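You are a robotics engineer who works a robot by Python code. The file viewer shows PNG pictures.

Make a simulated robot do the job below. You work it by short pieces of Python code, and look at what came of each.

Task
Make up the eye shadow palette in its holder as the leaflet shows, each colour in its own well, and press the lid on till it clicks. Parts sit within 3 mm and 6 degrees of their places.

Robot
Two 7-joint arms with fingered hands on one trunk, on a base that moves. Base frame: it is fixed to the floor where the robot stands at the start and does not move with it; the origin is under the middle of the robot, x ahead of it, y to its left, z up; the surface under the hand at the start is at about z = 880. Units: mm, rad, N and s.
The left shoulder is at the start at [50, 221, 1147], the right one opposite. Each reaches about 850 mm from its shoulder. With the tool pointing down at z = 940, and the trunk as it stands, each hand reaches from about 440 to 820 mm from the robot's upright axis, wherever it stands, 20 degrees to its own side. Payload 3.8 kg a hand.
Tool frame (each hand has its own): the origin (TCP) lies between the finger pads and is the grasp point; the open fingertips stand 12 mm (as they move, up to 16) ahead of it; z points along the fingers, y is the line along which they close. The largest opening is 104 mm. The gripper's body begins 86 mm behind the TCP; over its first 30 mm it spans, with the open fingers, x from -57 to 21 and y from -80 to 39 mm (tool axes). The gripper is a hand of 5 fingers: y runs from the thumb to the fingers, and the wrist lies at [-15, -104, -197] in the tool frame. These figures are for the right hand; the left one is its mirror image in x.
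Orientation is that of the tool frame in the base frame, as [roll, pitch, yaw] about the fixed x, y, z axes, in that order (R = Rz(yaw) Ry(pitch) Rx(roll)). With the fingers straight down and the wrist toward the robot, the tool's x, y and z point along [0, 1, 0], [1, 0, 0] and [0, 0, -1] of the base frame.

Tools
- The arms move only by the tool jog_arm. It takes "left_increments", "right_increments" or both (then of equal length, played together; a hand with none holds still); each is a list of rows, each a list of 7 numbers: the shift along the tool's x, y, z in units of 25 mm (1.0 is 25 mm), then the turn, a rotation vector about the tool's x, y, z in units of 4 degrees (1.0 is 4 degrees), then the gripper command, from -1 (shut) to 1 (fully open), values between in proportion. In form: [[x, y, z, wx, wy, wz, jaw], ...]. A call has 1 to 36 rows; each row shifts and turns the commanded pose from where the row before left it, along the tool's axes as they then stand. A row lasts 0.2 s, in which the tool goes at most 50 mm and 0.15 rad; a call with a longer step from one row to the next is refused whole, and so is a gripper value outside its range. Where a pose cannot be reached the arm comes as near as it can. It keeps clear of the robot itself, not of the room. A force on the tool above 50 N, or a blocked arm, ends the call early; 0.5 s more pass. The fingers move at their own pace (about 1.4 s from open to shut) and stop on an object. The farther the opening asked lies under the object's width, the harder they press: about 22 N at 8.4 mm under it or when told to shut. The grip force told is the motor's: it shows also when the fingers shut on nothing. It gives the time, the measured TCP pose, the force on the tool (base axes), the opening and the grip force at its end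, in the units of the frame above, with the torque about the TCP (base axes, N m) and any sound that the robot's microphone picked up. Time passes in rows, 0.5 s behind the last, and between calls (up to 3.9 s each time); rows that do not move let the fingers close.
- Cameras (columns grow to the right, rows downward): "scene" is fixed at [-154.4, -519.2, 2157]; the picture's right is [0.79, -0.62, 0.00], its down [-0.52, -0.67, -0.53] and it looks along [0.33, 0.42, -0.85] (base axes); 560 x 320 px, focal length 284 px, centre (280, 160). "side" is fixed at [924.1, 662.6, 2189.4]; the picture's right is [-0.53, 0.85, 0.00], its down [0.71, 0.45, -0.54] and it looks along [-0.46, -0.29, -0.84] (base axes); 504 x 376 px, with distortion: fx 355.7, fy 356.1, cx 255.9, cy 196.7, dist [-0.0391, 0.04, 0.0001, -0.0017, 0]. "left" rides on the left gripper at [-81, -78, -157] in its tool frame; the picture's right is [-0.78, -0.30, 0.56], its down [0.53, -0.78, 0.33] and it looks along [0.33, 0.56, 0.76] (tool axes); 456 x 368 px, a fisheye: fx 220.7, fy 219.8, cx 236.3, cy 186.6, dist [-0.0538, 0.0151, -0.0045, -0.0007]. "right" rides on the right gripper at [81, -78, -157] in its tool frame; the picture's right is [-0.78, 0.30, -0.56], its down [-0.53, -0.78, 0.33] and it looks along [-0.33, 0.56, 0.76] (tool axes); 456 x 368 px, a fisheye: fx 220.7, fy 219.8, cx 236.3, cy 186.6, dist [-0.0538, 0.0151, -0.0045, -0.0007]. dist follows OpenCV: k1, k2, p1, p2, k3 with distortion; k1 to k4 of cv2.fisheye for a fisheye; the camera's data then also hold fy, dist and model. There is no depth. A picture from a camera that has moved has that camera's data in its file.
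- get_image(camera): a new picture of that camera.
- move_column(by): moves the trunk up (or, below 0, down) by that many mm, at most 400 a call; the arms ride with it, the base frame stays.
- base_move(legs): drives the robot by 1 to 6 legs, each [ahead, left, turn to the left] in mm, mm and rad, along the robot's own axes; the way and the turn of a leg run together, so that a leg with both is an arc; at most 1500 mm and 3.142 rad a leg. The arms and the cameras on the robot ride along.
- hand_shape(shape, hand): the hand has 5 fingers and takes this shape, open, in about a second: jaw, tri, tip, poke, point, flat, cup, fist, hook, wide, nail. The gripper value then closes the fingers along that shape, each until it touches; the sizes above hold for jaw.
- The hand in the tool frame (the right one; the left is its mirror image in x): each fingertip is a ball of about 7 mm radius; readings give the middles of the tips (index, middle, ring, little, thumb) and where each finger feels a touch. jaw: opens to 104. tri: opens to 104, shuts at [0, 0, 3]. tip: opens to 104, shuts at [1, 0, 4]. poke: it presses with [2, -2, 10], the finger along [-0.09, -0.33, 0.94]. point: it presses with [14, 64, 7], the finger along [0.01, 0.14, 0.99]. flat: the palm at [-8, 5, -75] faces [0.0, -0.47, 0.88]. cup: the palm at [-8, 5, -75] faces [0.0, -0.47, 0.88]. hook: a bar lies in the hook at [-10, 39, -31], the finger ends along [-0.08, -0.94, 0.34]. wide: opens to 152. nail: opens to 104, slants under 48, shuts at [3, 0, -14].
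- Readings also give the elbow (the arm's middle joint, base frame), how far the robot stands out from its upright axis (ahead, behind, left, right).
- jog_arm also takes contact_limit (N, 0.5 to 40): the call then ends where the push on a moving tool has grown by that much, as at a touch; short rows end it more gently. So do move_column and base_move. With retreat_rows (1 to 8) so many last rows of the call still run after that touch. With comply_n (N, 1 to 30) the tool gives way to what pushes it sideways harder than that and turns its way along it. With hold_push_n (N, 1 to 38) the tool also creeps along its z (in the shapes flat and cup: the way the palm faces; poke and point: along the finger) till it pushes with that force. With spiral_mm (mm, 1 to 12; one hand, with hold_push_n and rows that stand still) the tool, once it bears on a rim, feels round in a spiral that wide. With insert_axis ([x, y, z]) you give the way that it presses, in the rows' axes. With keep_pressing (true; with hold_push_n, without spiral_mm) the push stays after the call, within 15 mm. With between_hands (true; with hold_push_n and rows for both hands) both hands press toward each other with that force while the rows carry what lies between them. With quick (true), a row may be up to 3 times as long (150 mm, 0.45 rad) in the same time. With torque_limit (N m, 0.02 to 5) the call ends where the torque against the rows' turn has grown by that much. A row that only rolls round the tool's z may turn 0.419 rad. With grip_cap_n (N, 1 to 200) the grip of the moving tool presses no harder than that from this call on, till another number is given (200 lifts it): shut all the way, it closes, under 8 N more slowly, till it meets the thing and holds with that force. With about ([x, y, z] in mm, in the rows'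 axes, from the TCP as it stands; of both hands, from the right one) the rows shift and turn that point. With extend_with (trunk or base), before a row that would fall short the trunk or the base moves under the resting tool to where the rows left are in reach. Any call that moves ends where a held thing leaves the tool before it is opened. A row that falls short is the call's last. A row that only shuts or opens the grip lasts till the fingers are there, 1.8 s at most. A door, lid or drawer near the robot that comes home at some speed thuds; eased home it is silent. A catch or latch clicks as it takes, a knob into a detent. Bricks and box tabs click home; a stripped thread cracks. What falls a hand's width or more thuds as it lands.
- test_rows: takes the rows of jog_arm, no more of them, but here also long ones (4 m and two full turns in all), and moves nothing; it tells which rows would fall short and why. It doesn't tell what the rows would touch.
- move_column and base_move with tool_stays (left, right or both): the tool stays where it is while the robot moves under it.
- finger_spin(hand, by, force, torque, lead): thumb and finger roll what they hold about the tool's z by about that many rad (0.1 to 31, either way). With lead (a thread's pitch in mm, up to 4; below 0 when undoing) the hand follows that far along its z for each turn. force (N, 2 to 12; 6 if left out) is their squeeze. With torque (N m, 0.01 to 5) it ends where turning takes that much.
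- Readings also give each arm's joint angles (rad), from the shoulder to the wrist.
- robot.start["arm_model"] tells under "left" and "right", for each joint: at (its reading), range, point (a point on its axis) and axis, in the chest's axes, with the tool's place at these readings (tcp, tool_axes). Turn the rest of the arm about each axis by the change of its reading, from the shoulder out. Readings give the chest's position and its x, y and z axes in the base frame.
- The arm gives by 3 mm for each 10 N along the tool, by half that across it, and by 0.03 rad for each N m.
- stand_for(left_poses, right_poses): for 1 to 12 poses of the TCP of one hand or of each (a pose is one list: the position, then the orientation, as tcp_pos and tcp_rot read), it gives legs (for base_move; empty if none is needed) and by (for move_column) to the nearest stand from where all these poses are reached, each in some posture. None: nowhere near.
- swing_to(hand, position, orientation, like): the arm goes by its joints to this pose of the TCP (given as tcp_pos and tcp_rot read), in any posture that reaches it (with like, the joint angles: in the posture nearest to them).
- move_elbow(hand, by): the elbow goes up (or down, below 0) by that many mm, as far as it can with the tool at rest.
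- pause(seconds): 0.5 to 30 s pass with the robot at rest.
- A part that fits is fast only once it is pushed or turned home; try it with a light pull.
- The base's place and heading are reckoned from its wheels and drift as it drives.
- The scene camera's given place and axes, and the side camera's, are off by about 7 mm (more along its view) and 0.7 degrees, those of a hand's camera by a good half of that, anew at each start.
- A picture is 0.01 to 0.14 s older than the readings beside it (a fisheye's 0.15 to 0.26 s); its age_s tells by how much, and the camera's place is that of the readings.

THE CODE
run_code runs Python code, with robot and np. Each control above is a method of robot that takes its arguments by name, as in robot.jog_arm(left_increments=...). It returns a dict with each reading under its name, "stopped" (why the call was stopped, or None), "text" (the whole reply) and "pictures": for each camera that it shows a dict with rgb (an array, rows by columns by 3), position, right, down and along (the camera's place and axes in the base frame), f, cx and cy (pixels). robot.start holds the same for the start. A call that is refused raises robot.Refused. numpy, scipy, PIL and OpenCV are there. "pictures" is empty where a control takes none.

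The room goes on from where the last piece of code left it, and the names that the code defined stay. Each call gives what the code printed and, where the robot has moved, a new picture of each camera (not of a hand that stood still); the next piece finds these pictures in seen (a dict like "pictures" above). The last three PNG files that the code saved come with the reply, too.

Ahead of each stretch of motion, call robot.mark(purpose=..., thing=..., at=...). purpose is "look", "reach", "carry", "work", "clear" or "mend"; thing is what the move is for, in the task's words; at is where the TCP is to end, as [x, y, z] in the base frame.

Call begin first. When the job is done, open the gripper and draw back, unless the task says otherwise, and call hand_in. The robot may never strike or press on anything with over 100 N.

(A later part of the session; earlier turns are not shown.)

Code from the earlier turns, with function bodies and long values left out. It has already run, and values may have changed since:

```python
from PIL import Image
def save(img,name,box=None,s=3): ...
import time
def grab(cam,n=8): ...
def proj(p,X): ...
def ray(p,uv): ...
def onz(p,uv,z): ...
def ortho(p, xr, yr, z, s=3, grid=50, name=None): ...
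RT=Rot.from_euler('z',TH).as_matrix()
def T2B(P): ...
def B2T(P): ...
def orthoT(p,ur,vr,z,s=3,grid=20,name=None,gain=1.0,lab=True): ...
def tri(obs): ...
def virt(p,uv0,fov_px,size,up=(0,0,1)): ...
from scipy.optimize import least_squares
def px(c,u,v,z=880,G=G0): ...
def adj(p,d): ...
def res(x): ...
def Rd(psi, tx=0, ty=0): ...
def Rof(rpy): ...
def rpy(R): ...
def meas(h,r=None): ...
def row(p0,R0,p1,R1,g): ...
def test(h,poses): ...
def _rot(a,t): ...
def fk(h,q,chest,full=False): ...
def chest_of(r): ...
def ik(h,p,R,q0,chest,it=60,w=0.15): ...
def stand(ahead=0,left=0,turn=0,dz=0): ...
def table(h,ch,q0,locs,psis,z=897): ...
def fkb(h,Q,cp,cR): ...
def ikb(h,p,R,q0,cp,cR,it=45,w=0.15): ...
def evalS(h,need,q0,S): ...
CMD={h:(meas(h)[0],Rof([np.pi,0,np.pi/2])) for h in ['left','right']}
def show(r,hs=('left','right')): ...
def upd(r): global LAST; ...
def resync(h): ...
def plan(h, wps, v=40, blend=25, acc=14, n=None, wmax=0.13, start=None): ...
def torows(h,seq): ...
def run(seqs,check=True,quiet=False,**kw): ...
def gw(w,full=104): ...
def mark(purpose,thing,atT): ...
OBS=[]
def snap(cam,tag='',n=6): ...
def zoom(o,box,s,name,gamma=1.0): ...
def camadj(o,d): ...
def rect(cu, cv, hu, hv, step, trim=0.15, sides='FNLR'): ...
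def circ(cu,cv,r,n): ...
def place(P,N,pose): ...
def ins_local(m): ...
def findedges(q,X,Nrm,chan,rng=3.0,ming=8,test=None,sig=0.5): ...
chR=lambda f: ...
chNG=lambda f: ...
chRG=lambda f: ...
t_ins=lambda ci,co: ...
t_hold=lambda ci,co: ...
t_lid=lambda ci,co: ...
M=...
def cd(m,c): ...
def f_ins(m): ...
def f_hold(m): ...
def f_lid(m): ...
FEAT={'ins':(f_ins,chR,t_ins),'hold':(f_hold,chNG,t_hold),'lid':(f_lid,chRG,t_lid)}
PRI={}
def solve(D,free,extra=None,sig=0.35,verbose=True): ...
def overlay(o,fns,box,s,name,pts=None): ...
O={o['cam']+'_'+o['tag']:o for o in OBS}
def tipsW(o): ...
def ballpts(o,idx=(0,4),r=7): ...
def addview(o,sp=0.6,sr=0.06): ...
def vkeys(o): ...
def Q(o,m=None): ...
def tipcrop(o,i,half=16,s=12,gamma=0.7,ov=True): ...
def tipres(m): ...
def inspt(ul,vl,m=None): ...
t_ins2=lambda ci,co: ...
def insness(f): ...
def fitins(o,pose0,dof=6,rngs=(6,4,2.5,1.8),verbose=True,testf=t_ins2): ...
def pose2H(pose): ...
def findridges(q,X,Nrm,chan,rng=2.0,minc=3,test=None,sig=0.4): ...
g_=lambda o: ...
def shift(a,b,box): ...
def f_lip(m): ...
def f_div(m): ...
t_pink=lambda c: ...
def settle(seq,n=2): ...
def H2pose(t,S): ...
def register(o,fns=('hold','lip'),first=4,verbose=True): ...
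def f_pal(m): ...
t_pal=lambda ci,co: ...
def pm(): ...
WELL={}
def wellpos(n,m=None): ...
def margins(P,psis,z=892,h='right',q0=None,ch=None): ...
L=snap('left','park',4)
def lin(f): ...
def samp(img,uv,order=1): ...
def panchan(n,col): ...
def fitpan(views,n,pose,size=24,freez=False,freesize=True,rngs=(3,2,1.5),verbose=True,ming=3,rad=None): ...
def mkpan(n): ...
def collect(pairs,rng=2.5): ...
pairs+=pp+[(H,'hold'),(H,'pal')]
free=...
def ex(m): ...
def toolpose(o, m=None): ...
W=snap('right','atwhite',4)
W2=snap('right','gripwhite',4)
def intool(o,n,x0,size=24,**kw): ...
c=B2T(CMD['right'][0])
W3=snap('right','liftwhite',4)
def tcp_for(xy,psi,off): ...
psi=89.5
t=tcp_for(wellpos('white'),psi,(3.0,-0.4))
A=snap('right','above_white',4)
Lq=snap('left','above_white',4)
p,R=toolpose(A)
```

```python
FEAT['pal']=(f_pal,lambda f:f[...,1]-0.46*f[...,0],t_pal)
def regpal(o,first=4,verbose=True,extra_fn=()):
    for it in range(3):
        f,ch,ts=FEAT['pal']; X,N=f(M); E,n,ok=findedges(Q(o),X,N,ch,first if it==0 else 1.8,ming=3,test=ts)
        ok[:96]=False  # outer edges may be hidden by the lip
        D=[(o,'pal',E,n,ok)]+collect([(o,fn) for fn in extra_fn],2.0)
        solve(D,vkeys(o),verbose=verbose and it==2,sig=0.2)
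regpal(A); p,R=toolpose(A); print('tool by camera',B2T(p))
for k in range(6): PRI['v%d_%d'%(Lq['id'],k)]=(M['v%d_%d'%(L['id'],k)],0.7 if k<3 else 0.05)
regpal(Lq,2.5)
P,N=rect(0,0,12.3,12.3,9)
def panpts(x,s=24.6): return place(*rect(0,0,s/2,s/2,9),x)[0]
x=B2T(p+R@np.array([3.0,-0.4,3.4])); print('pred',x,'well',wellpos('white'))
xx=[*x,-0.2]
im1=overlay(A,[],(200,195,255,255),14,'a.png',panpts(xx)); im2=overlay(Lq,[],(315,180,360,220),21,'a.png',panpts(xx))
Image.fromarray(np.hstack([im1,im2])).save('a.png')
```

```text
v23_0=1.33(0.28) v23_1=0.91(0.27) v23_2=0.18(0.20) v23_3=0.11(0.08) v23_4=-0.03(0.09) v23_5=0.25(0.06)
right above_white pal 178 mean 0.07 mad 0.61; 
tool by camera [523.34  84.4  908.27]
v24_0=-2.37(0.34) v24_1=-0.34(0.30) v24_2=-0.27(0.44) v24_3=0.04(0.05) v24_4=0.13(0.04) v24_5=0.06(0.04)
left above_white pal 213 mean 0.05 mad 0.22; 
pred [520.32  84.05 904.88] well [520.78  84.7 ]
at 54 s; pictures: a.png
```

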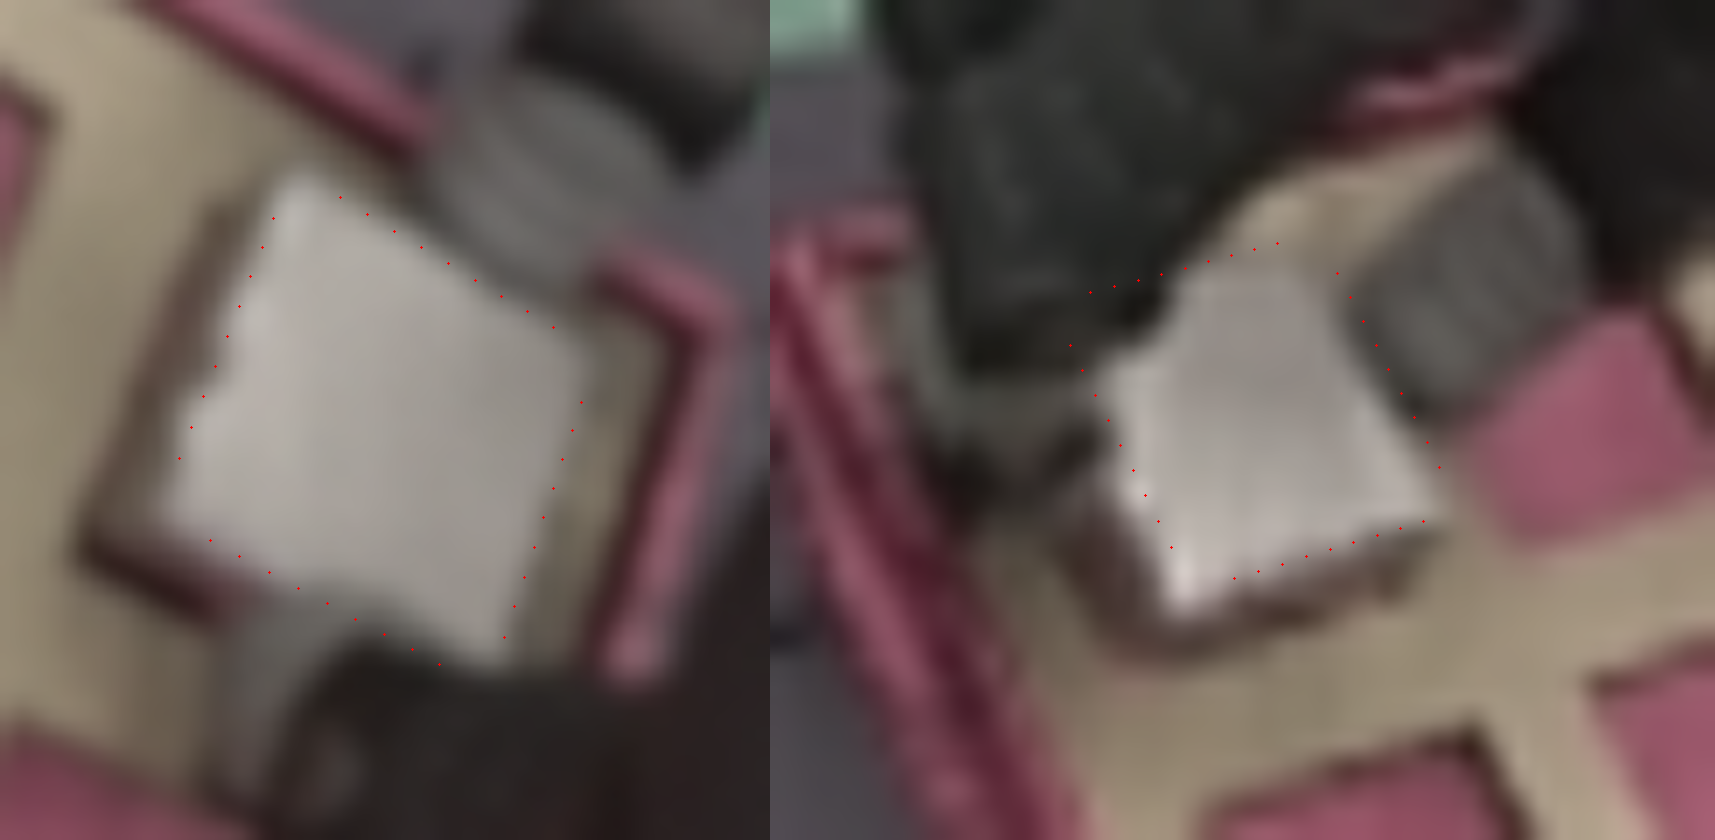

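```python
def resid_table(o,rng=2.0):
    f,ch,ts=FEAT['pal']; X,N=f(M); q=Q(o); E,n,ok=findedges(q,X,N,ch,rng,ming=3,test=ts)
    e=np.sum((E-proj(q,X))*n,1)/np.sum((proj(q,X+N*0.5)-proj(q,X-N*0.5))*n,1)  # mm, + = into the well
    e=np.where(ok,e,np.nan)[96:96+192].reshape(3,4,4,4)
    import warnings
    with warnings.catch_warnings():
        warnings.simplefilter('ignore'); m=np.nanmean(e,3)
    for i in (2,1,0): print(' | '.join(' '.join('%5.1f'%v for v in m[i,j]) for j in (3,2,1,0)))
print('F N L R'); resid_table(A); print(); resid_table(Lq); print(); resid_table(O['left_insdown'])
orthoT(Q(A),(415,550),(-50,115),M['pz'],8,grid=10,name='a.png');
```

```text
F N L R
  nan   nan   nan   nan |  -0.6   0.6   0.5  -0.4 |  -0.6   0.7  -0.1  -0.1 |  -0.5   0.7  -0.4   0.4
 -0.2   0.1   0.7  -0.7 |  -0.2   0.1   0.2  -0.3 |  -0.1   0.0  -0.3  -0.0 |  -0.1   0.0  -0.5   0.5
  0.3  -0.5   0.5  -0.7 |   0.3  -0.6  -0.0  -0.3 |   0.3  -0.6  -0.4   0.0 |   0.4  -0.6  -0.6   0.5

  nan   nan   nan   nan |   nan   0.3  -2.0  -0.3 |  -0.8   0.5  -0.2   0.3 |  -0.9   0.7  -0.8   0.8
 -0.2  -0.0   0.6  -0.8 |  -0.3  -0.1   0.1  -0.3 |  -0.4  -0.1  -0.2   0.4 |  -0.2  -0.0  -0.7   0.8
  0.2  -0.6   0.8  -0.9 |   0.2  -0.5   0.4  -0.3 |   0.2  -0.5  -0.2   0.3 |   0.1  -0.5  -0.8   0.8

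  nan   nan   nan   nan |   nan   nan   nan  -0.7 |  -0.3   0.3   0.3  -0.3 |  -0.3   0.5  -0.2   0.1
  nan   nan   nan   nan |   nan   nan   nan   nan |  -0.2  -0.2   nan  -0.6 |  -0.0  -0.2   0.2   0.1
  nan  -0.5   1.8  -1.2 |   nan  -0.5   1.5   nan |   0.2   nan   nan  -0.5 |   0.3  -0.7   nan   0.1
at 54 s; pictures: a.png
```

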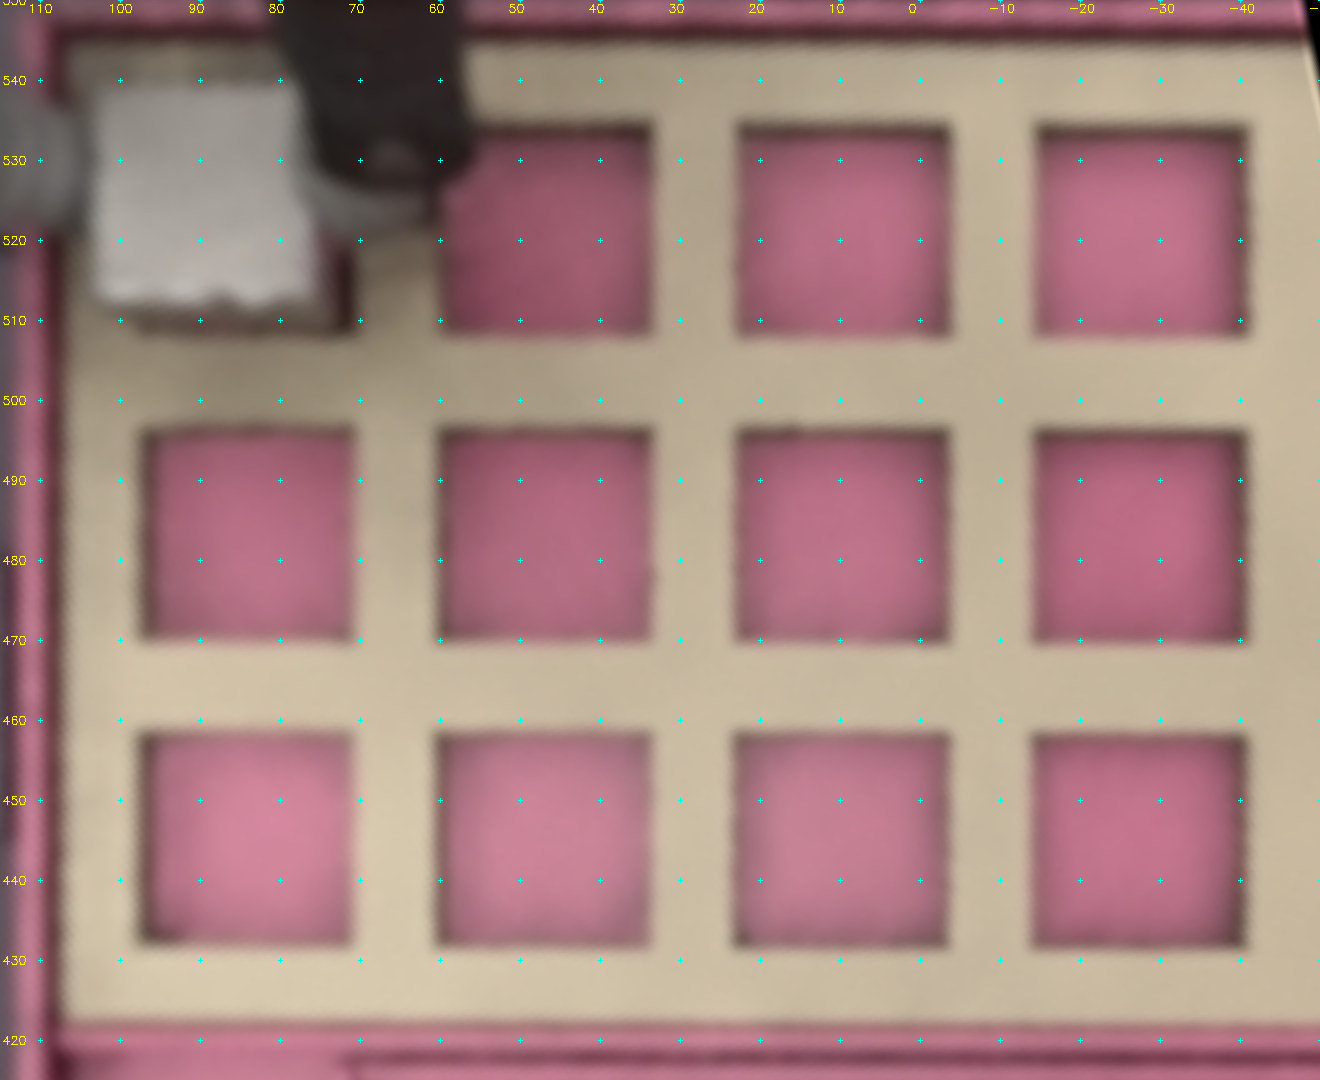

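```python
M.update(pitchU=38.1,pitchV=37.15,wellU=26.9,wellV=26.9,c4=-22.0)
def ins_local(m):
    P,N=rect(0,0,m['iW']/2,m['iL']/2,24); P=[P];N=[N]
    for i in (-1,0,1):
        for j in range(4):
            p,n=rect(i*m['pitchU'],m['c4']+j*m['pitchV'],m['wellU']/2,m['wellV']/2,4); P.append(p);N.append(-n)
    for i in (-1,1):
        p,n=circ(i*m['rU'],m['rV'],m['rD']/2,24); P.append(p);N.append(-n)
    return np.vstack(P),np.vstack(N)
def wellpos(n,m=None):
    m=m or M
    if n in WELL: i,j=WELL[n]; l=np.array([i*m['pitchU'],m['c4']+j*m['pitchV']])
    else: l=np.array([m['rU']*(1 if n=='rpink' else -1),m['rV']])
    a=np.radians(m['pyaw']); return np.array([m['pu'],m['pv']])+np.array([[np.cos(a),-np.sin(a)],[np.sin(a),np.cos(a)]])@l
class Trk(dict):
    def __getitem__(s,k): s.used.add(k); return dict.__getitem__(s,k)
def solve(D,free,extra=None,sig=0.3,verbose=True,iters=4):
    free=list(dict.fromkeys(free)); ix={k:i for i,k in enumerate(free)}; n_=len(free)
    for it in range(iters):
        Hh=np.zeros((n_,n_)); gg=np.zeros(n_); FX={}
        for fn in {d[1] for d in D}:
            t=Trk(M); t.used=set(); X=FEAT[fn][0](t)[0]; dX={}
            for k in t.used&set(free):
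                m=dict(M); m[k]+=0.01; dX[k]=(FEAT[fn][0](m)[0]-X)/0.01
            FX[fn]=(X,dX)
        for o,fn,E,n,ok in D:
            if ok.sum()==0: continue
            X,dX=FX[fn]; X=X[ok]; nn=n[ok]; d=cd(M,o['cam']); hv='id' in o and 'v%d_0'%o['id'] in M
            if hv: d=d+np.array([M[k] for k in vkeys(o)])
            q=camadj(o,d); uv=proj(q,X); e=np.sum((uv-E[ok])*nn,1); cols=[];ids=[]
            for k in range(6):
                ks=[x for x in [o['cam']+str(k)]+([vkeys(o)[k]] if hv else []) if x in ix]
                if ks:
                    dd=d.copy(); dd[k]+=0.01; c=np.sum((proj(camadj(o,dd),X)-uv)*nn,1)/0.01
                    for x in ks: cols.append(c); ids.append(ix[x])
            for k,dx in dX.items(): cols.append(np.sum((proj(q,X+0.01*dx[ok])-uv)*nn,1)/0.01); ids.append(ix[k])
            if not ids: continue
            J=np.array(cols).T; w=1/sig**2/max(1,ok.sum()/40)/np.sqrt(1+e*e/0.16)
            Hh[np.ix_(ids,ids)]+=J.T@(J*w[:,None]); gg[ids]+=J.T@(w*e)
        for k in free:
            if k in PRI: Hh[ix[k],ix[k]]+=1/PRI[k][1]**2; gg[ix[k]]+=(M[k]-PRI[k][0])/PRI[k][1]**2
        if extra:
            t=Trk(M); t.used=set(); e=extra(t); ks=list(t.used&set(free)); cols=[]
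            for k in ks:
                m=dict(M); m[k]+=0.01; cols.append((extra(m)-e)/0.01)
            if ks: J=np.array(cols).T; ids=[ix[k] for k in ks]; Hh[np.ix_(ids,ids)]+=J.T@J; gg[ids]+=J.T@e
        Hh+=np.eye(n_)*1e-3; dx=-np.linalg.solve(Hh,gg)
        for k in free: M[k]+=float(dx[ix[k]])
    if verbose:
        sd=np.sqrt(np.diag(np.linalg.inv(Hh)))
        print(' '.join('%s=%.2f(%.2f)'%(k,M[k],d) for k,d in zip(free,sd) if len(free)<20 or k[0]!='v'))
        for o,fn,E,n,ok in D:
            if ok.sum() and (len(D)<10 or fn in('pal','ins')):
                e=np.sum((proj(Q(o),FEAT[fn][0](M)[0][ok])-E[ok])*n[ok],1)
                print(o['cam'],o['tag'],fn,ok.sum(),'mad %.2f'%(1.48*np.median(np.abs(e))),end='; ')
        print()
_collect1=collect
def collect(pairs,rng=2.5):
    D=[]
    for o,fn in pairs:
        if fn=='pal':
            f,ch,ts=FEAT['pal']; X,N=f(M); E,n,ok=findedges(Q(o),X,N,ch,rng,ming=3,test=ts); ok[:96]=False; D.append((o,fn,E,n,ok))
        else: D+=_collect1([(o,fn)],rng)
    return D
pairs+=[(A,'pal'),(A,'hold')]; free=[k for k in free if k not in('pitch','well')]+['pitchU','pitchV','wellU','wellV']+vkeys(A)
t=time.time()
for it in range(2):
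    D=collect(pairs,2.0); solve(D,free,extra=ex,verbose=it==1)
print(time.time()-t)
for k in range(6): PRI['v%d_%d'%(Lq['id'],k)]=(M['v%d_%d'%(L['id'],k)],0.7 if k<3 else 0.05)
regpal(A,2); regpal(Lq,2); resid_table(A)
p,R=toolpose(A); print('tool by camera',B2T(p))
print(intool(W2,'white',[388,-203,M['panz'],-27],25)[:2],W2['tcp'][0][2]-M['panz'])
x=fitpan([A,Lq],'white',[520.3,84,905,0],24.3,freez=True,rngs=(2,1.5))
print('in tool',R.T@(T2B(x[:3])-p),'well',wellpos('white'))
```

```text
iu=420.58(1.00) iv=317.63(0.90) iz=895.91(0.70) iyaw=1.99(0.11) iW=122.06(0.24) iL=223.09(0.48) c4=-22.07(0.20) rU=29.02(0.07) rV=-78.10(0.22) rD=46.61(0.11) hu=462.86(0.73) hv=-5.26(0.69) hz=882.72(0.66) hyaw=-0.03(0.10) hW=217.08(0.32) hL=277.19(0.41) lu=610.00(1.08) lv=330.34(0.98) lz=892.53(0.71) lyaw=-0.00(0.11) lWi=154.00(0.50) lLi=215.59(0.65) left0=0.09(0.78) left1=0.83(0.84) left2=-2.37(0.74) left3=-0.00(0.08) left4=-0.39(0.06) left5=-0.43(0.08) right0=1.60(0.74) right1=1.02(0.75) right2=2.29(0.86) right3=-0.11(0.09) right4=0.04(0.07) right5=-0.11(0.09) side0=1.04(3.46) side1=3.37(3.56) side2=-7.30(2.94) side3=-0.04(0.14) side4=-0.02(0.13) side5=0.24(0.14) scene0=4.19(3.52) scene1=-3.31(3.67) scene2=-0.55(2.85) scene3=0.16(0.14) scene4=0.31(0.14) scene5=0.17(0.12) bu=462.98(0.73) bv=-5.09(0.69) bz=895.43(0.67) byaw=0.03(0.10) bW=167.61(0.29) bL=227.76(0.35) dU=-42.80(0.11) dz=893.60(1.37) pu=482.82(0.73) pv=-5.67(0.72) pz=892.95(0.62) pyaw=-0.09(0.10) panz=891.64(0.70) yellow_u=387.70(0.73) yellow_v=-277.50(0.71) yellow_y=-11.20(0.41) yellow_s=23.76(0.09) purple_u=432.15(0.76) purple_v=-324.44(0.75) purple_y=-16.09(0.42) purple_s=23.82(0.10) red_u=433.21(0.70) red_v=-229.19(0.68) red_y=16.14(0.51) red_s=23.57(0.11) beige_u=453.44(0.80) beige_v=-365.95(0.81) beige_y=-0.22(0.77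) beige_s=24.89(0.17) pink_u=494.74(0.84) pink_v=-387.84(0.86) pink_y=-3.69(1.36) pink_s=24.55(0.28) orange_u=389.04(0.85) orange_v=-390.88(0.84) orange_y=-34.67(1.37) orange_s=24.00(0.27) blue_u=529.34(0.76) blue_v=-261.43(0.74) blue_y=-10.92(1.21) blue_s=24.34(0.24) pitchU=38.01(0.07) pitchV=37.05(0.07) wellU=26.86(0.09) wellV=26.71(0.10)
left start ins 174 mad 0.17; left start2 ins 176 mad 0.18; left overinsert ins 197 mad 0.18; left nearinsert ins 128 mad 0.18; right start ins 45 mad 0.51; side s3 ins 183 mad 0.08; scene start ins 189 mad 0.12; left insdown pal 131 mad 0.26; left park pal 240 mad 0.10; right overwhite pal 226 mad 0.17; right hoverwhite pal 68 mad 0.30; right above_white pal 178 mad 0.13; 
5.4614527225494385
v23_0=0.34(0.27) v23_1=0.82(0.26) v23_2=0.60(0.18) v23_3=0.02(0.08) v23_4=0.04(0.08) v23_5=0.00(0.06)
right above_white pal 178 mad 0.12; 
v24_0=-0.83(0.33) v24_1=-0.15(0.30) v24_2=-0.37(0.43) v24_3=0.06(0.05) v24_4=0.01(0.04) v24_5=0.11(0.04)
left above_white pal 212 mad 0.10; 
  nan   nan   nan   nan |   0.1  -0.0   0.1  -0.0 |   0.1   0.1  -0.1  -0.1 |   0.1   0.2   0.0  -0.1
  0.0  -0.0   0.0  -0.0 |   0.1   0.0  -0.1  -0.1 |   0.0  -0.0  -0.2  -0.1 |   0.0   0.0  -0.0  -0.0
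 -0.0  -0.0   0.1  -0.1 |  -0.0  -0.1  -0.2  -0.1 |  -0.1  -0.0  -0.2  -0.1 |  -0.0   0.0  -0.1   0.0
tool by camera [523.11  84.25 907.57]
  white [ 388.79 -203.9   891.64  -26.58   25.14] [36] mad 0.42
(array([ 2.98, -0.44,  3.83]), np.float64(0.717261306877333)) 4.559047356789506
  white [520.15  84.29 903.44   1.5   24.94] [34, 27] mad 0.26
in tool [2.96 0.   4.13] well [520.97  83.35]
at 54 s; pictures: none, as the robot has not moved
```

```python
c=B2T(CMD['right'][0])+[0.8,-0.8,0]
mark('carry','white pan',c+[0,0,-3.5])
r=run({'right':settle(plan('right',[(c+[0,0,-3.5],Rd(88.9),None)],v=2,acc=2),2)},contact_limit=2.5)
A2=snap('right','low_white',3); addview(A2,1.5,0.1); regpal(A2,3,False); p,R=toolpose(A2); print('tool by camera',B2T(p)); x=fitpan([A2],'white',[*wellpos('white'),p[2]-4,0],24.9,rngs=(2,1.5)); print(x[:2]-wellpos('white'))
zoom(A2,(190,180,270,270),10,'a.png',0.7)
```

```text
t 55.3 stopped stopped in row 5 (right hand): the force on the tool changed by as much as was asked; the commanded pose now lies on the row's line, as far along as the tool got
right T [524.5  85.1 906.9] psi 88.9 ztilt [ 0.1 -0.1] err [0. 0. 0.] [-0.09 -0.06 -0.01] F [-0.9  0.   1.3] M [-0.01 -0.01  0.  ] w 23.8 gf 4.4
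   tips [[0.0, 18.1, 4.2], [-7.2, -4.3, -55.4], [-24.9, -5.9, -61.8], [-36.9, -7.0, -68.1], [-0.3, -18.9, 2.9]] q [0.527, 0.45, -0.48, 1.424, 1.061, -1.248, -0.817]
    left_mean force: [0.11, -0.02, -0.28] | right_mean force: [0.35, -0.13, 1.94] | right_touch: [[0.7, 13.9, 6.2], -, -, -, [0.1, -12.9, 3.9]] | right joints allow a turn about the tool's z of: [3.491, -1.222] | stopped in row 5 (right hand): the force on the tool changed by as much as was asked; the commanded pose now lies on the row's line, as far along as the tool got
tool by camera [524.6   83.77 905.57]
  white [521.55  83.55 901.57   0.45  25.12] [34] mad 0.42
[0.58 0.19]
at 55 s; pictures: scene, side, a.png
```

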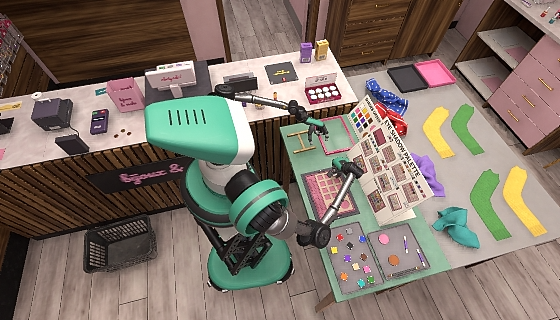

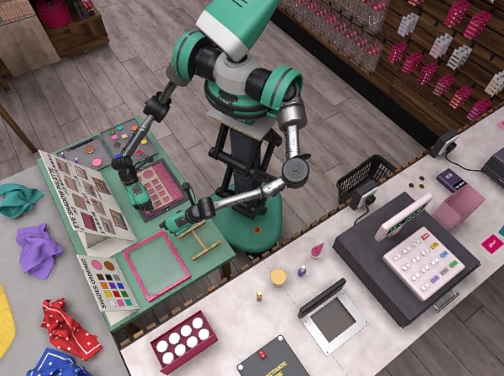

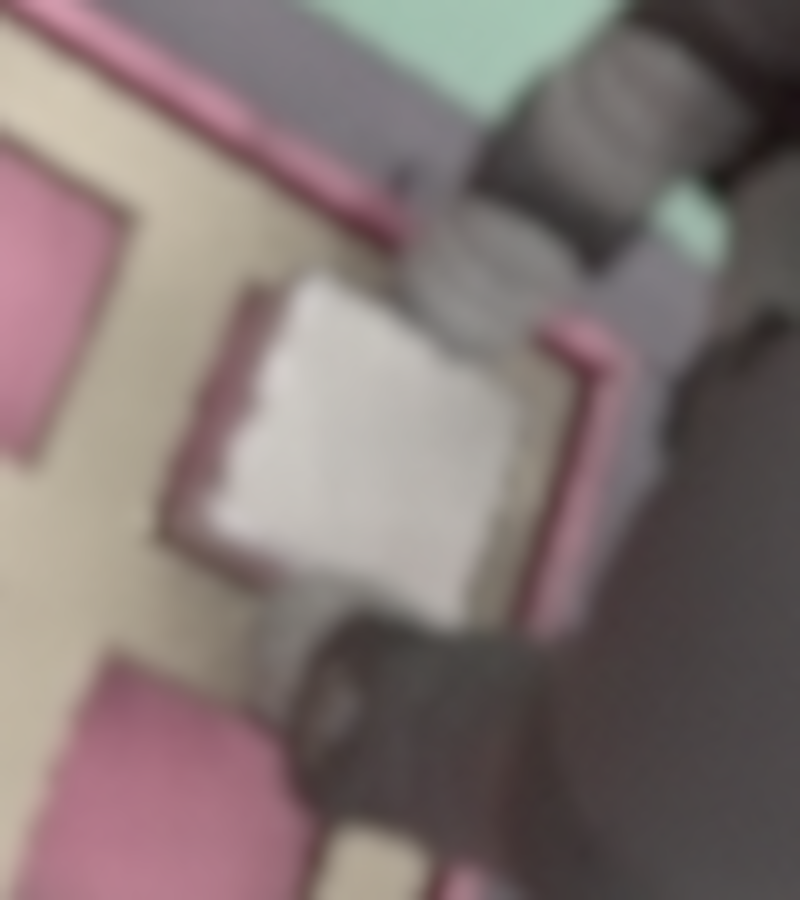

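```python
p,R=CMD['right']
r=run({'right':[(p,R,gw(31))]*3},check=False)
A3=snap('right','rel_white',3); addview(A3,1.5,0.1); regpal(A3,3,False)
Lq=snap('left','rel_white',3)
def lview(o):
    for k in range(6): M['v%d_%d'%(o['id'],k)]=M['v%d_%d'%(L['id'],k)]; PRI['v%d_%d'%(o['id'],k)]=(M['v%d_%d'%(L['id'],k)],0.7 if k<3 else 0.05)
    regpal(o,2,False)
lview(Lq)
x=fitpan([A3,Lq],'white',[*wellpos('white'),898,0],24.9,freez=True,rngs=(3,2,1.5)); print(x[:2]-wellpos('white'))
im1=overlay(A3,[],(195,195,255,255),14,'a.png',panpts(x[:4])); im2=overlay(Lq,[],(315,180,360,220),21,'a.png',panpts(x[:4]))
Image.fromarray(np.hstack([im1,im2])).save('a.png')
```

```text
t 56.7 stopped None
right T [523.6  83.  905.3] psi 88.9 ztilt [ 0.1 -0.1] err [-0.9 -2.1 -1.6] [-0.09 -0.06 -0.01] F [-0.1 -2.5  1.7] M [0.03 0.   0.01] w 28.8 gf 0.2
   tips [[0.0, 20.7, 3.4], [-7.2, -4.3, -55.4], [-25.2, -7.2, -62.6], [-36.9, -7.0, -68.1], [0.6, -23.7, 3.0]] q [0.527, 0.45, -0.48, 1.424, 1.063, -1.25, -0.819]
    left_mean force: [-0.11, 0.05, -0.05] | right_mean force: [-0.56, -1.05, 1.05] | right_touch: [[3.3, 24.3, 8.7], -, -, -, -] | right joints allow a turn about the tool's z of: [3.491, -1.222]
  white [520.87  82.51 899.86   1.54  25.98] [36, 30] mad 0.43
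[-0.09 -0.84]
at 57 s; pictures: scene, right, side, a.png
```

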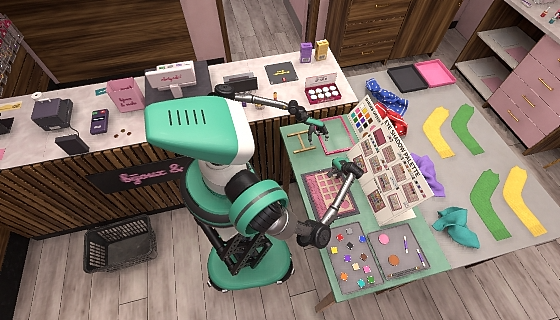

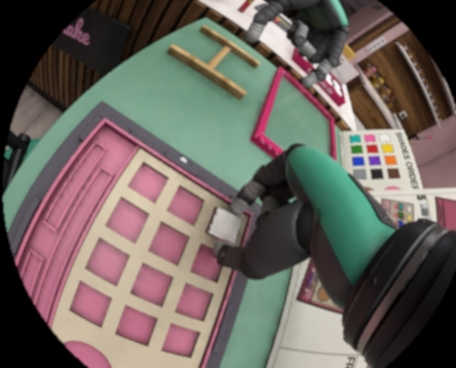

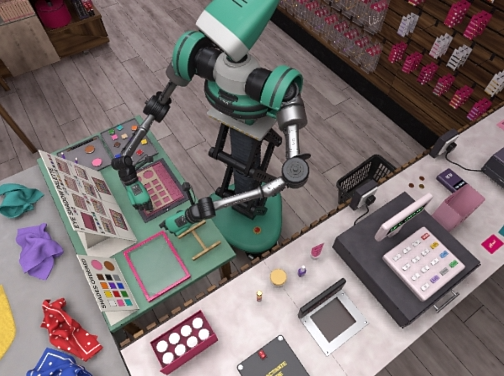

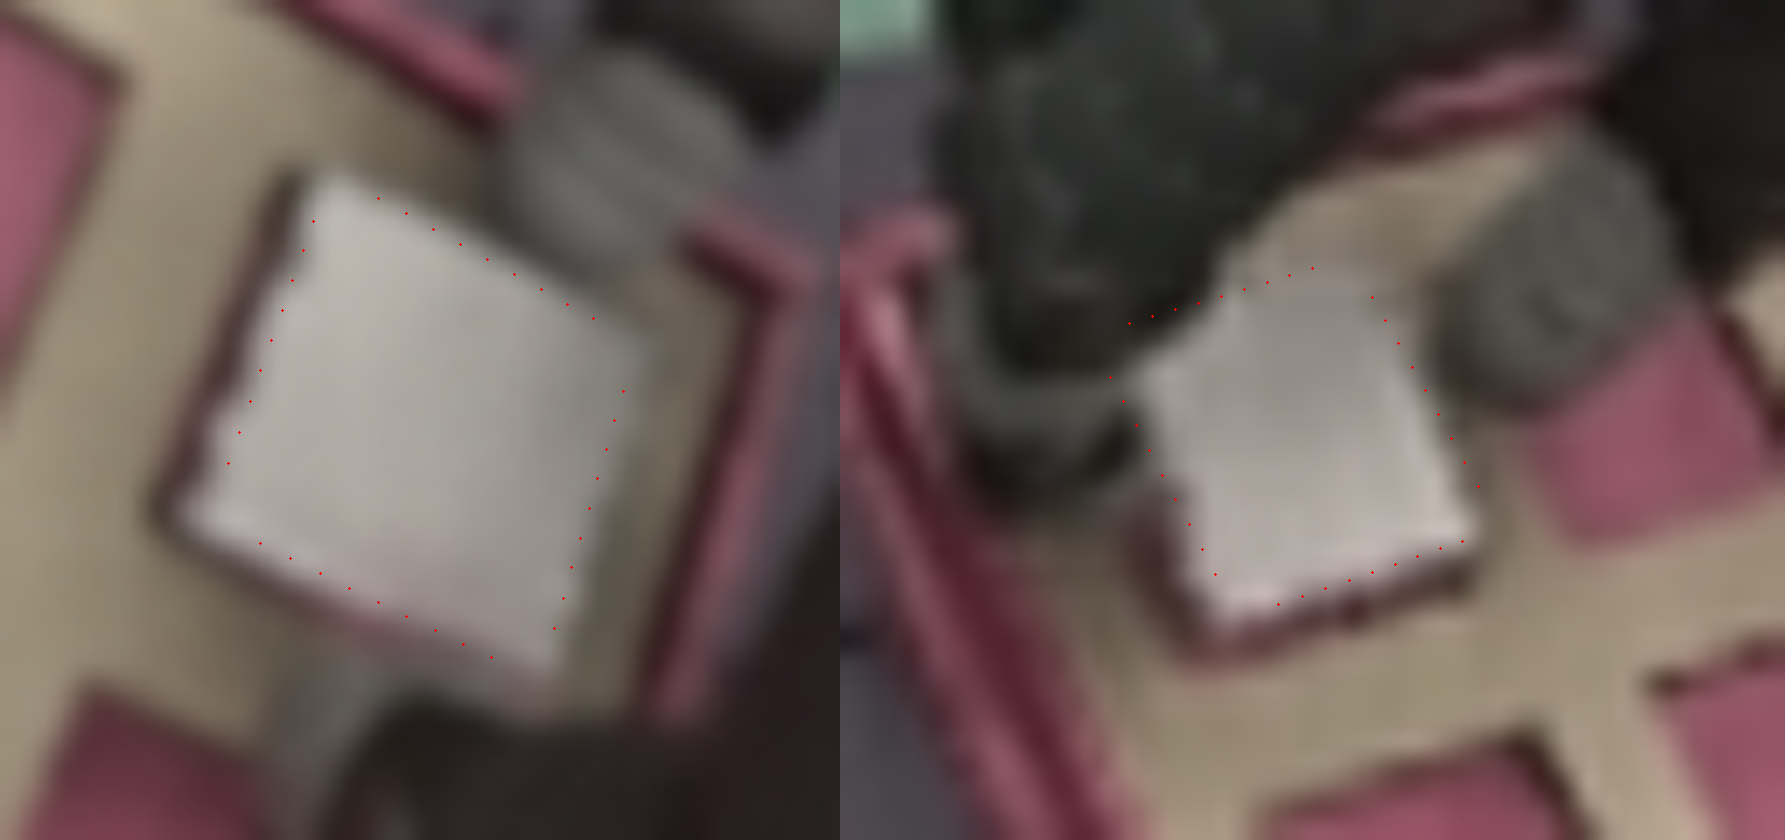

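```python
def fitpan6(views,n,pose,size=25,rngs=(2.5,2,1.5),freesize=True,verbose=True,rad=None,chan=None):
    x=np.r_[pose[:4],pose[4:6] if len(pose)>5 else [0,0],size].astype(float)
    def mod(x):
        P,N=rect(0,0,x[6]/2,x[6]/2,11) if rad is None else circ(0,0,x[6]/2,44)
        return place(P,N,x[:6])
    fr=[0,1,2,4,5]+([3] if rad is None else [])+([6] if freesize else [])
    for rng in rngs:
        DD=[]
        for o in views:
            q=Q(o); col=samp(o['f32'],proj(q,T2B(x[:3]))[None])[0]; X,N=mod(x)
            E,nn,ok=findedges(q,X,N,chan or panchan(n,col),rng,ming=3,sig=0.6,test=lambda ci,co:(np.linalg.norm(ci-col,axis=1)<70))
            DD.append((q,E,nn,ok))
        def res(y):
            z=x.copy(); z[fr]=y; X=mod(z)[0]
            return np.concatenate([np.sum((proj(q,X[ok])-E[ok])*nn[ok],1) for q,E,nn,ok in DD])
        s=least_squares(res,x[fr],loss='cauchy',f_scale=0.3); x[fr]=s.x
    if verbose: print('%7s'%n,np.round(x,2),[int(d[3].sum()) for d in DD],'mad %.2f'%(1.48*np.median(np.abs(s.fun))))
    return x
chB=lambda f:f[...,2]
x0=fitpan6([A,O.get('x',OBS[24])],'white',[520.2,84.3,903.5,0],chan=chB)
x=fitpan6([A3,Lq],'white',[520.9,82.5,899.9,0],chan=chB)
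def corners(x,s,dz=0): return B2T(place(np.array([[1,1,0],[1,-1,0],[-1,-1,0],[-1,1,0]])*s/2+[0,0,dz],np.zeros((4,2)),x[:6])[0])
print(corners(x,x[6])); print(corners(x,x[6],-7)); w=wellpos('white'); print('well',w[0]-13.43,w[0]+13.43,w[1]-13.36,w[1]+13.36)
im1=overlay(A3,[],(195,195,255,255),14,'a.png',panpts(x[:6],x[6])); im2=overlay(Lq,[],(315,180,360,220),21,'a.png',panpts(x[:6],x[6]))
Image.fromarray(np.hstack([im1,im2])).save('a.png')
```

```text
white [520.38  84.2  903.05   1.7    0.93   1.38  25.4 ] [40, 33] mad 0.18
  white [520.78  82.43 899.86   0.94   4.49  -7.3   25.11] [44, 38] mad 0.35
[[532.91  95.15 902.43]
 [533.57  70.13 900.48]
 [508.66  69.72 897.29]
 [508.    94.74 899.24]]
[[533.78  95.72 895.51]
 [534.44  70.69 893.56]
 [509.54  70.28 890.37]
 [508.88  95.31 892.32]]
well 507.5378661016511 534.3978661016511 69.99451585373629 96.71451585373629
at 57 s; pictures: a.png
```

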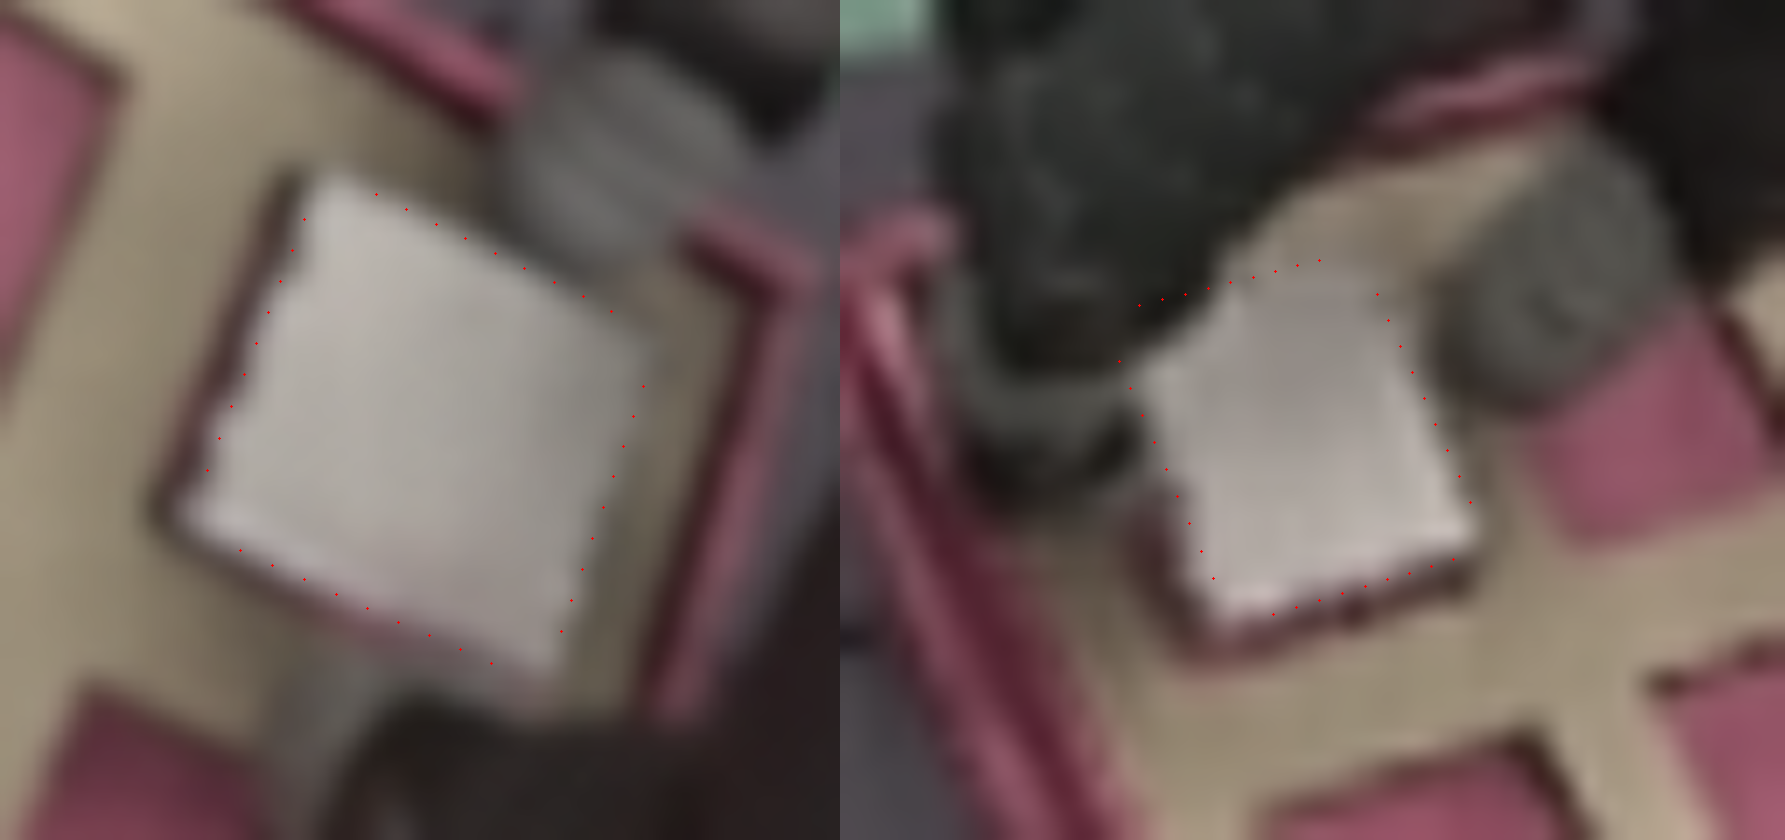

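```python
p,R=toolpose(A3); print('tool by camera',B2T(p))
mark('mend','white pan',B2T(CMD['right'][0])+[-1.2,-0.2,0])
p,R=CMD['right']
r=run({'right':[(p,R,-1)]},check=False,grip_cap_n=3)
q=p+T2B([-1.2,-0.2,0])
r=run({'right':[(q,R,-1),(q,R,-1),(q,R,gw(29)),(q,R,gw(29)),(q,R,gw(29))]},check=False)
A3=snap('right','rel_white2',3); addview(A3,1.5,0.1); regpal(A3,3,False); Lq=snap('left','rel_white2',3); lview(Lq)
p,R=toolpose(A3); print('tool by camera',B2T(p))
x=fitpan6([A3,Lq],'white',[520.9,83,898.5,0],chan=chB,rngs=(3,2.5,2,1.5))
im1=overlay(A3,[],(195,195,255,255),14,'a.png',panpts(x[:6],x[6])); im2=overlay(Lq,[],(315,180,360,220),21,'a.png',panpts(x[:6],x[6]))
Image.fromarray(np.hstack([im1,im2])).save('a.png')
```

```text
tool by camera [524.5   82.54 905.72]
t 57.8 stopped None
right T [524.2  84.8 906.4] psi 88.9 ztilt [ 0.1 -0.1] err [-0.3 -0.3 -0.5] [-0.09 -0.06 -0.01] F [0.8 0.6 3.4] M [-0.04 -0.02 -0.04] w 17.6 gf 2.5
   tips [[0.8, 15.7, 4.1], [-8.1, -2.5, -52.2], [-24.6, -6.8, -59.3], [-36.0, -7.0, -66.0], [-0.9, -17.2, 3.0]] q [0.529, 0.45, -0.482, 1.424, 1.061, -1.25, -0.817]
    left_mean force: [0.01, -0.24, -0.02] | right_mean force: [-0.03, -0.27, 2.18] | right_touch: [[-1.0, 10.7, 4.8], -, -, -, [0.1, -14.9, 8.6]] | right joints allow a turn about the tool's z of: [3.491, -1.222]
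t 59.8 stopped None
right T [523.7  82.9 907.6] psi 88.9 ztilt [ 0.1 -0.1] err [ 0.4 -2.   0.7] [-0.09 -0.06 -0.01] F [-0.3 -3.1  1.4] M [0.05 0.02 0.  ] w 29.6 gf 0.1
   tips [[-0.3, 19.5, 3.9], [-8.6, -3.5, -46.7], [-25.1, -7.0, -55.7], [-35.5, -7.9, -62.2], [-0.6, -22.0, 3.4]] q [0.524, 0.452, -0.48, 1.431, 1.061, -1.25, -0.815]
    left_mean force: [0.2, 0.1, 0.1] | right_mean force: [0.0, -1.35, 2.0] | right_touch: [[4.4, 24.9, 9.5], -, -, -, -] | right joints allow a turn about the tool's z of: [3.491, -1.222]
tool by camera [523.86  82.24 905.79]
  white [520.78  83.13 897.18   0.93   0.43  -0.23  25.04] [42, 33] mad 0.19
at 60 s; pictures: scene, side, a.png
```

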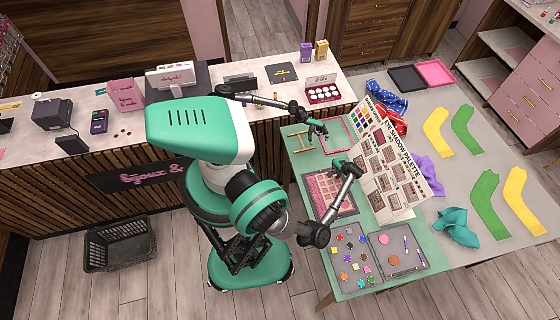

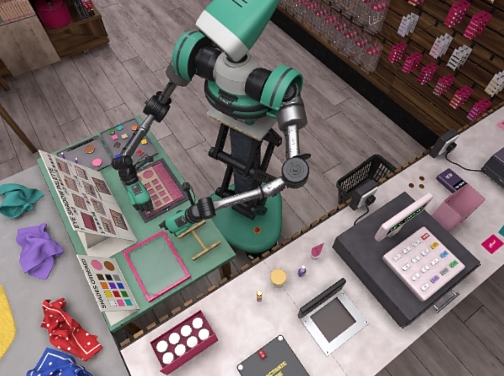

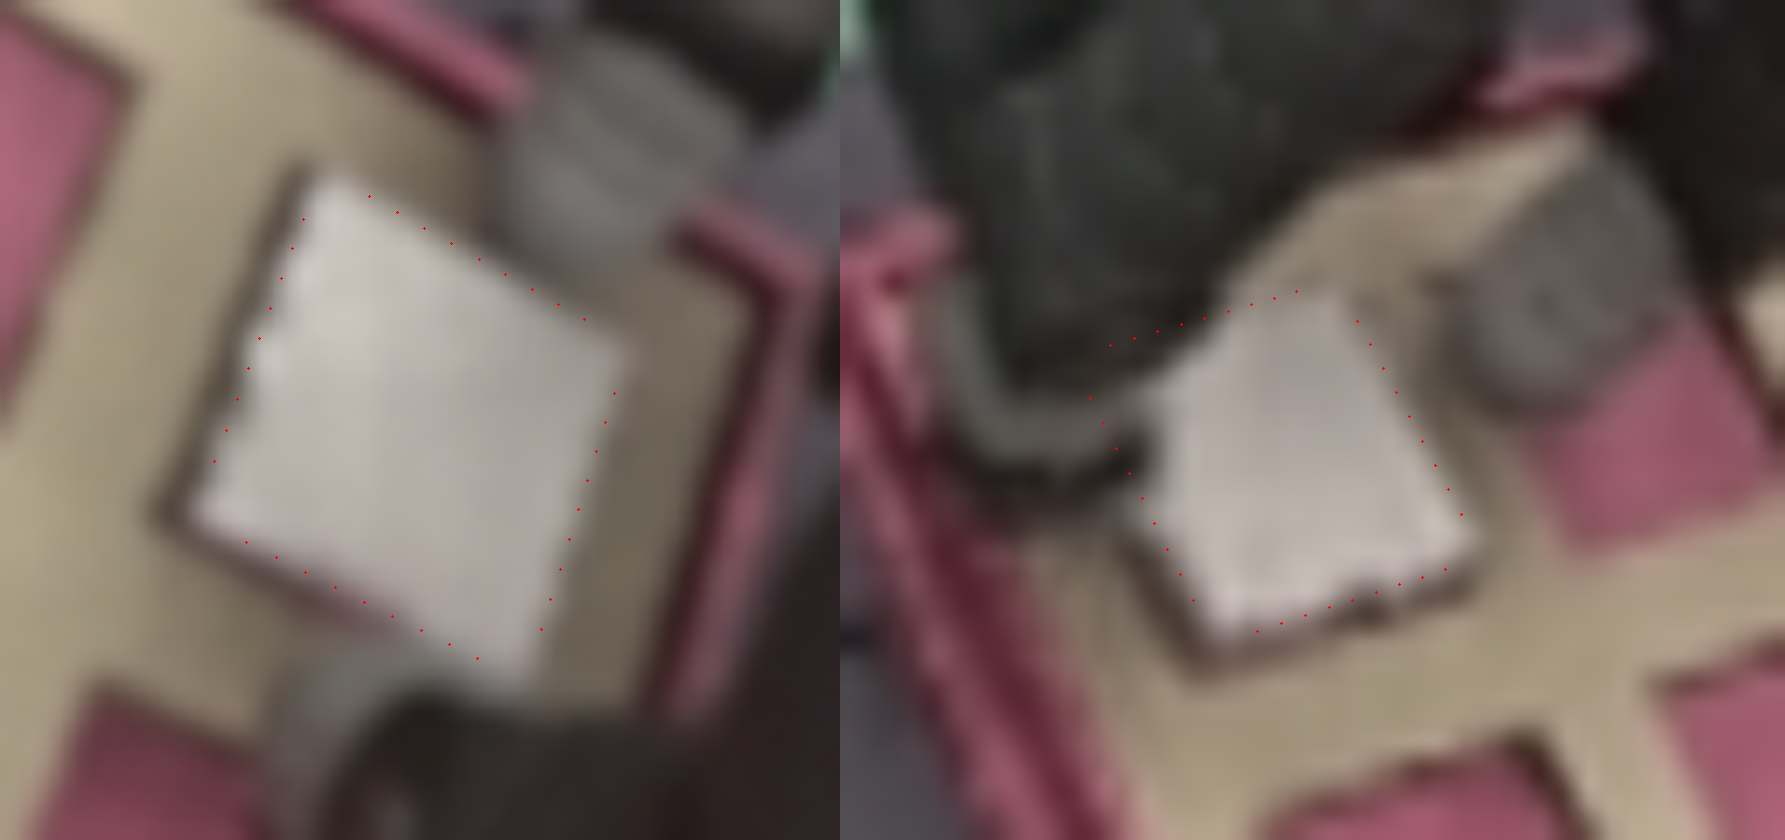

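```python
PZ=M['panz']
# refresh the tray map from the best pictures
VIEWS={'brown':[O['right_start'],O['right_overwhite']],'black':[O['right_start'],O['right_hoverwhite']],'grey':[O['right_start'],O['right_hoverwhite']],'teal':[O['right_start']],'green':[O['right_start']]}
for n,vs in VIEWS.items():
    x=fitpan(vs,n,[M[n+'_u']+0.8,M[n+'_v']-2,PZ,M[n+'_y']]); M[n+'_u'],M[n+'_v'],M[n+'_y']=map(float,x[[0,1,3]])
def psi_of(R): Rt=RT.T@R; return np.degrees(np.arctan2(Rt[1,1],Rt[0,1]))
def inhand(o,n,zt,guess=(1.5,0),size=24,yaw=0,**kw):
    p,R=toolpose(o); c=B2T(p+R@np.array([guess[0],guess[1],zt]))
    x=fitpan([o],n,[*c,psi_of(R)+yaw],size,**kw); t=R.T@(T2B(x[:3])-p)
    return np.array([t[0],t[1],x[3]-psi_of(R)])
def approach(n,psi,opening=34,off=(1.0,0),zlift=928,z=904,via=None):
    c=B2T(CMD['right'][0]); t=tcp_for((M[n+'_u'],M[n+'_v']),psi,off); d=t-c[:2]; d/=np.linalg.norm(d)
    wps=[([*(c[:2]+2*d),zlift-4],None,None),([*(c[:2]+22*d),zlift],None,None),([*(t-22*d),zlift],Rd(psi),gw(opening)),([*t,zlift-6],None,None),([*t,z],None,None)]
    wps=[wps[0],([*t,zlift],Rd(psi),gw(opening)),wps[-1]]
    return run({'right':settle(plan('right',wps,v=42,acc=10,blend=20),2)},quiet=True)
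def touchdown(d=(0,0),R=None,z=892):
    c=B2T(CMD['right'][0])+[d[0],d[1],0]
    return run({'right':plan('right',[([c[0],c[1],c[2]-2.5],R,None),([c[0],c[1],z],None,None)],v=3.5,acc=3,blend=1.5)},contact_limit=2.2,quiet=True)
def brief(r,h='right'):
    p,R=meas(h); print('t',r['time'],'T',B2T(p),'F',B2T(r.get(h+'_mean force',r[h+'_ft_force'])),'w',r[h+'_gripper_width'],'touch',r.get(h+'_touch'),'STOP' if r['stopped'] else '',[l for l in r['text'].split('\n') if 'sound' in l or 'heard' in l])
def rsnap(tag,n=3):
    o=snap('right',tag,n); addview(o,1.5,0.1); return o
def pinch(cap=4):
    p,R=CMD['right']; return run({'right':[(p,R,-1)]},grip_cap_n=cap,check=False,quiet=True)
mark('reach','orange pan',[M['orange_u'],M['orange_v'],896])
psi=M['orange_y']+90
r=approach('orange',psi,z=907); brief(r)
o=rsnap('hover_orange'); p,R=toolpose(o); print(inhand(o,'orange',p[2]-PZ))
zoom(o,(170,160,300,290),7,'a.png',0.7)
```

```text
brown [ 503.21 -336.65  891.64   38.     22.36] [36, 36] mad 0.14
  black [ 462.85 -275.58  891.64   35.59   22.16] [36, 36] mad 0.25
   grey [ 486.06 -213.6   891.64   -8.2    25.41] [36, 36] mad 0.36
   teal [ 449.99 -433.42  891.64   15.22   24.11] [36] mad 0.07
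  green [ 494.14 -431.05  891.64  -14.47   23.28] [36] mad 0.08
t 63.8 T [ 386.84 -390.89  905.3 ] F [ 0.05 -0.18  0.23] w 33.1 touch None  []
numpy/_core/fromnumeric.py:3860: RuntimeWarning: Mean of empty slice.
  return _methods._mean(a, axis=axis, dtype=dtype,
numpy/_core/_methods.py:144: RuntimeWarning: invalid value encountered in scalar divide
  ret = ret.dtype.type(ret / rcount)
 orange [ 199.42 -345.67  891.64  248.15   78.5 ] [0] mad nan
[181.59 -69.31 193.05]
at 64 s; pictures: scene, right, side, a.png
```

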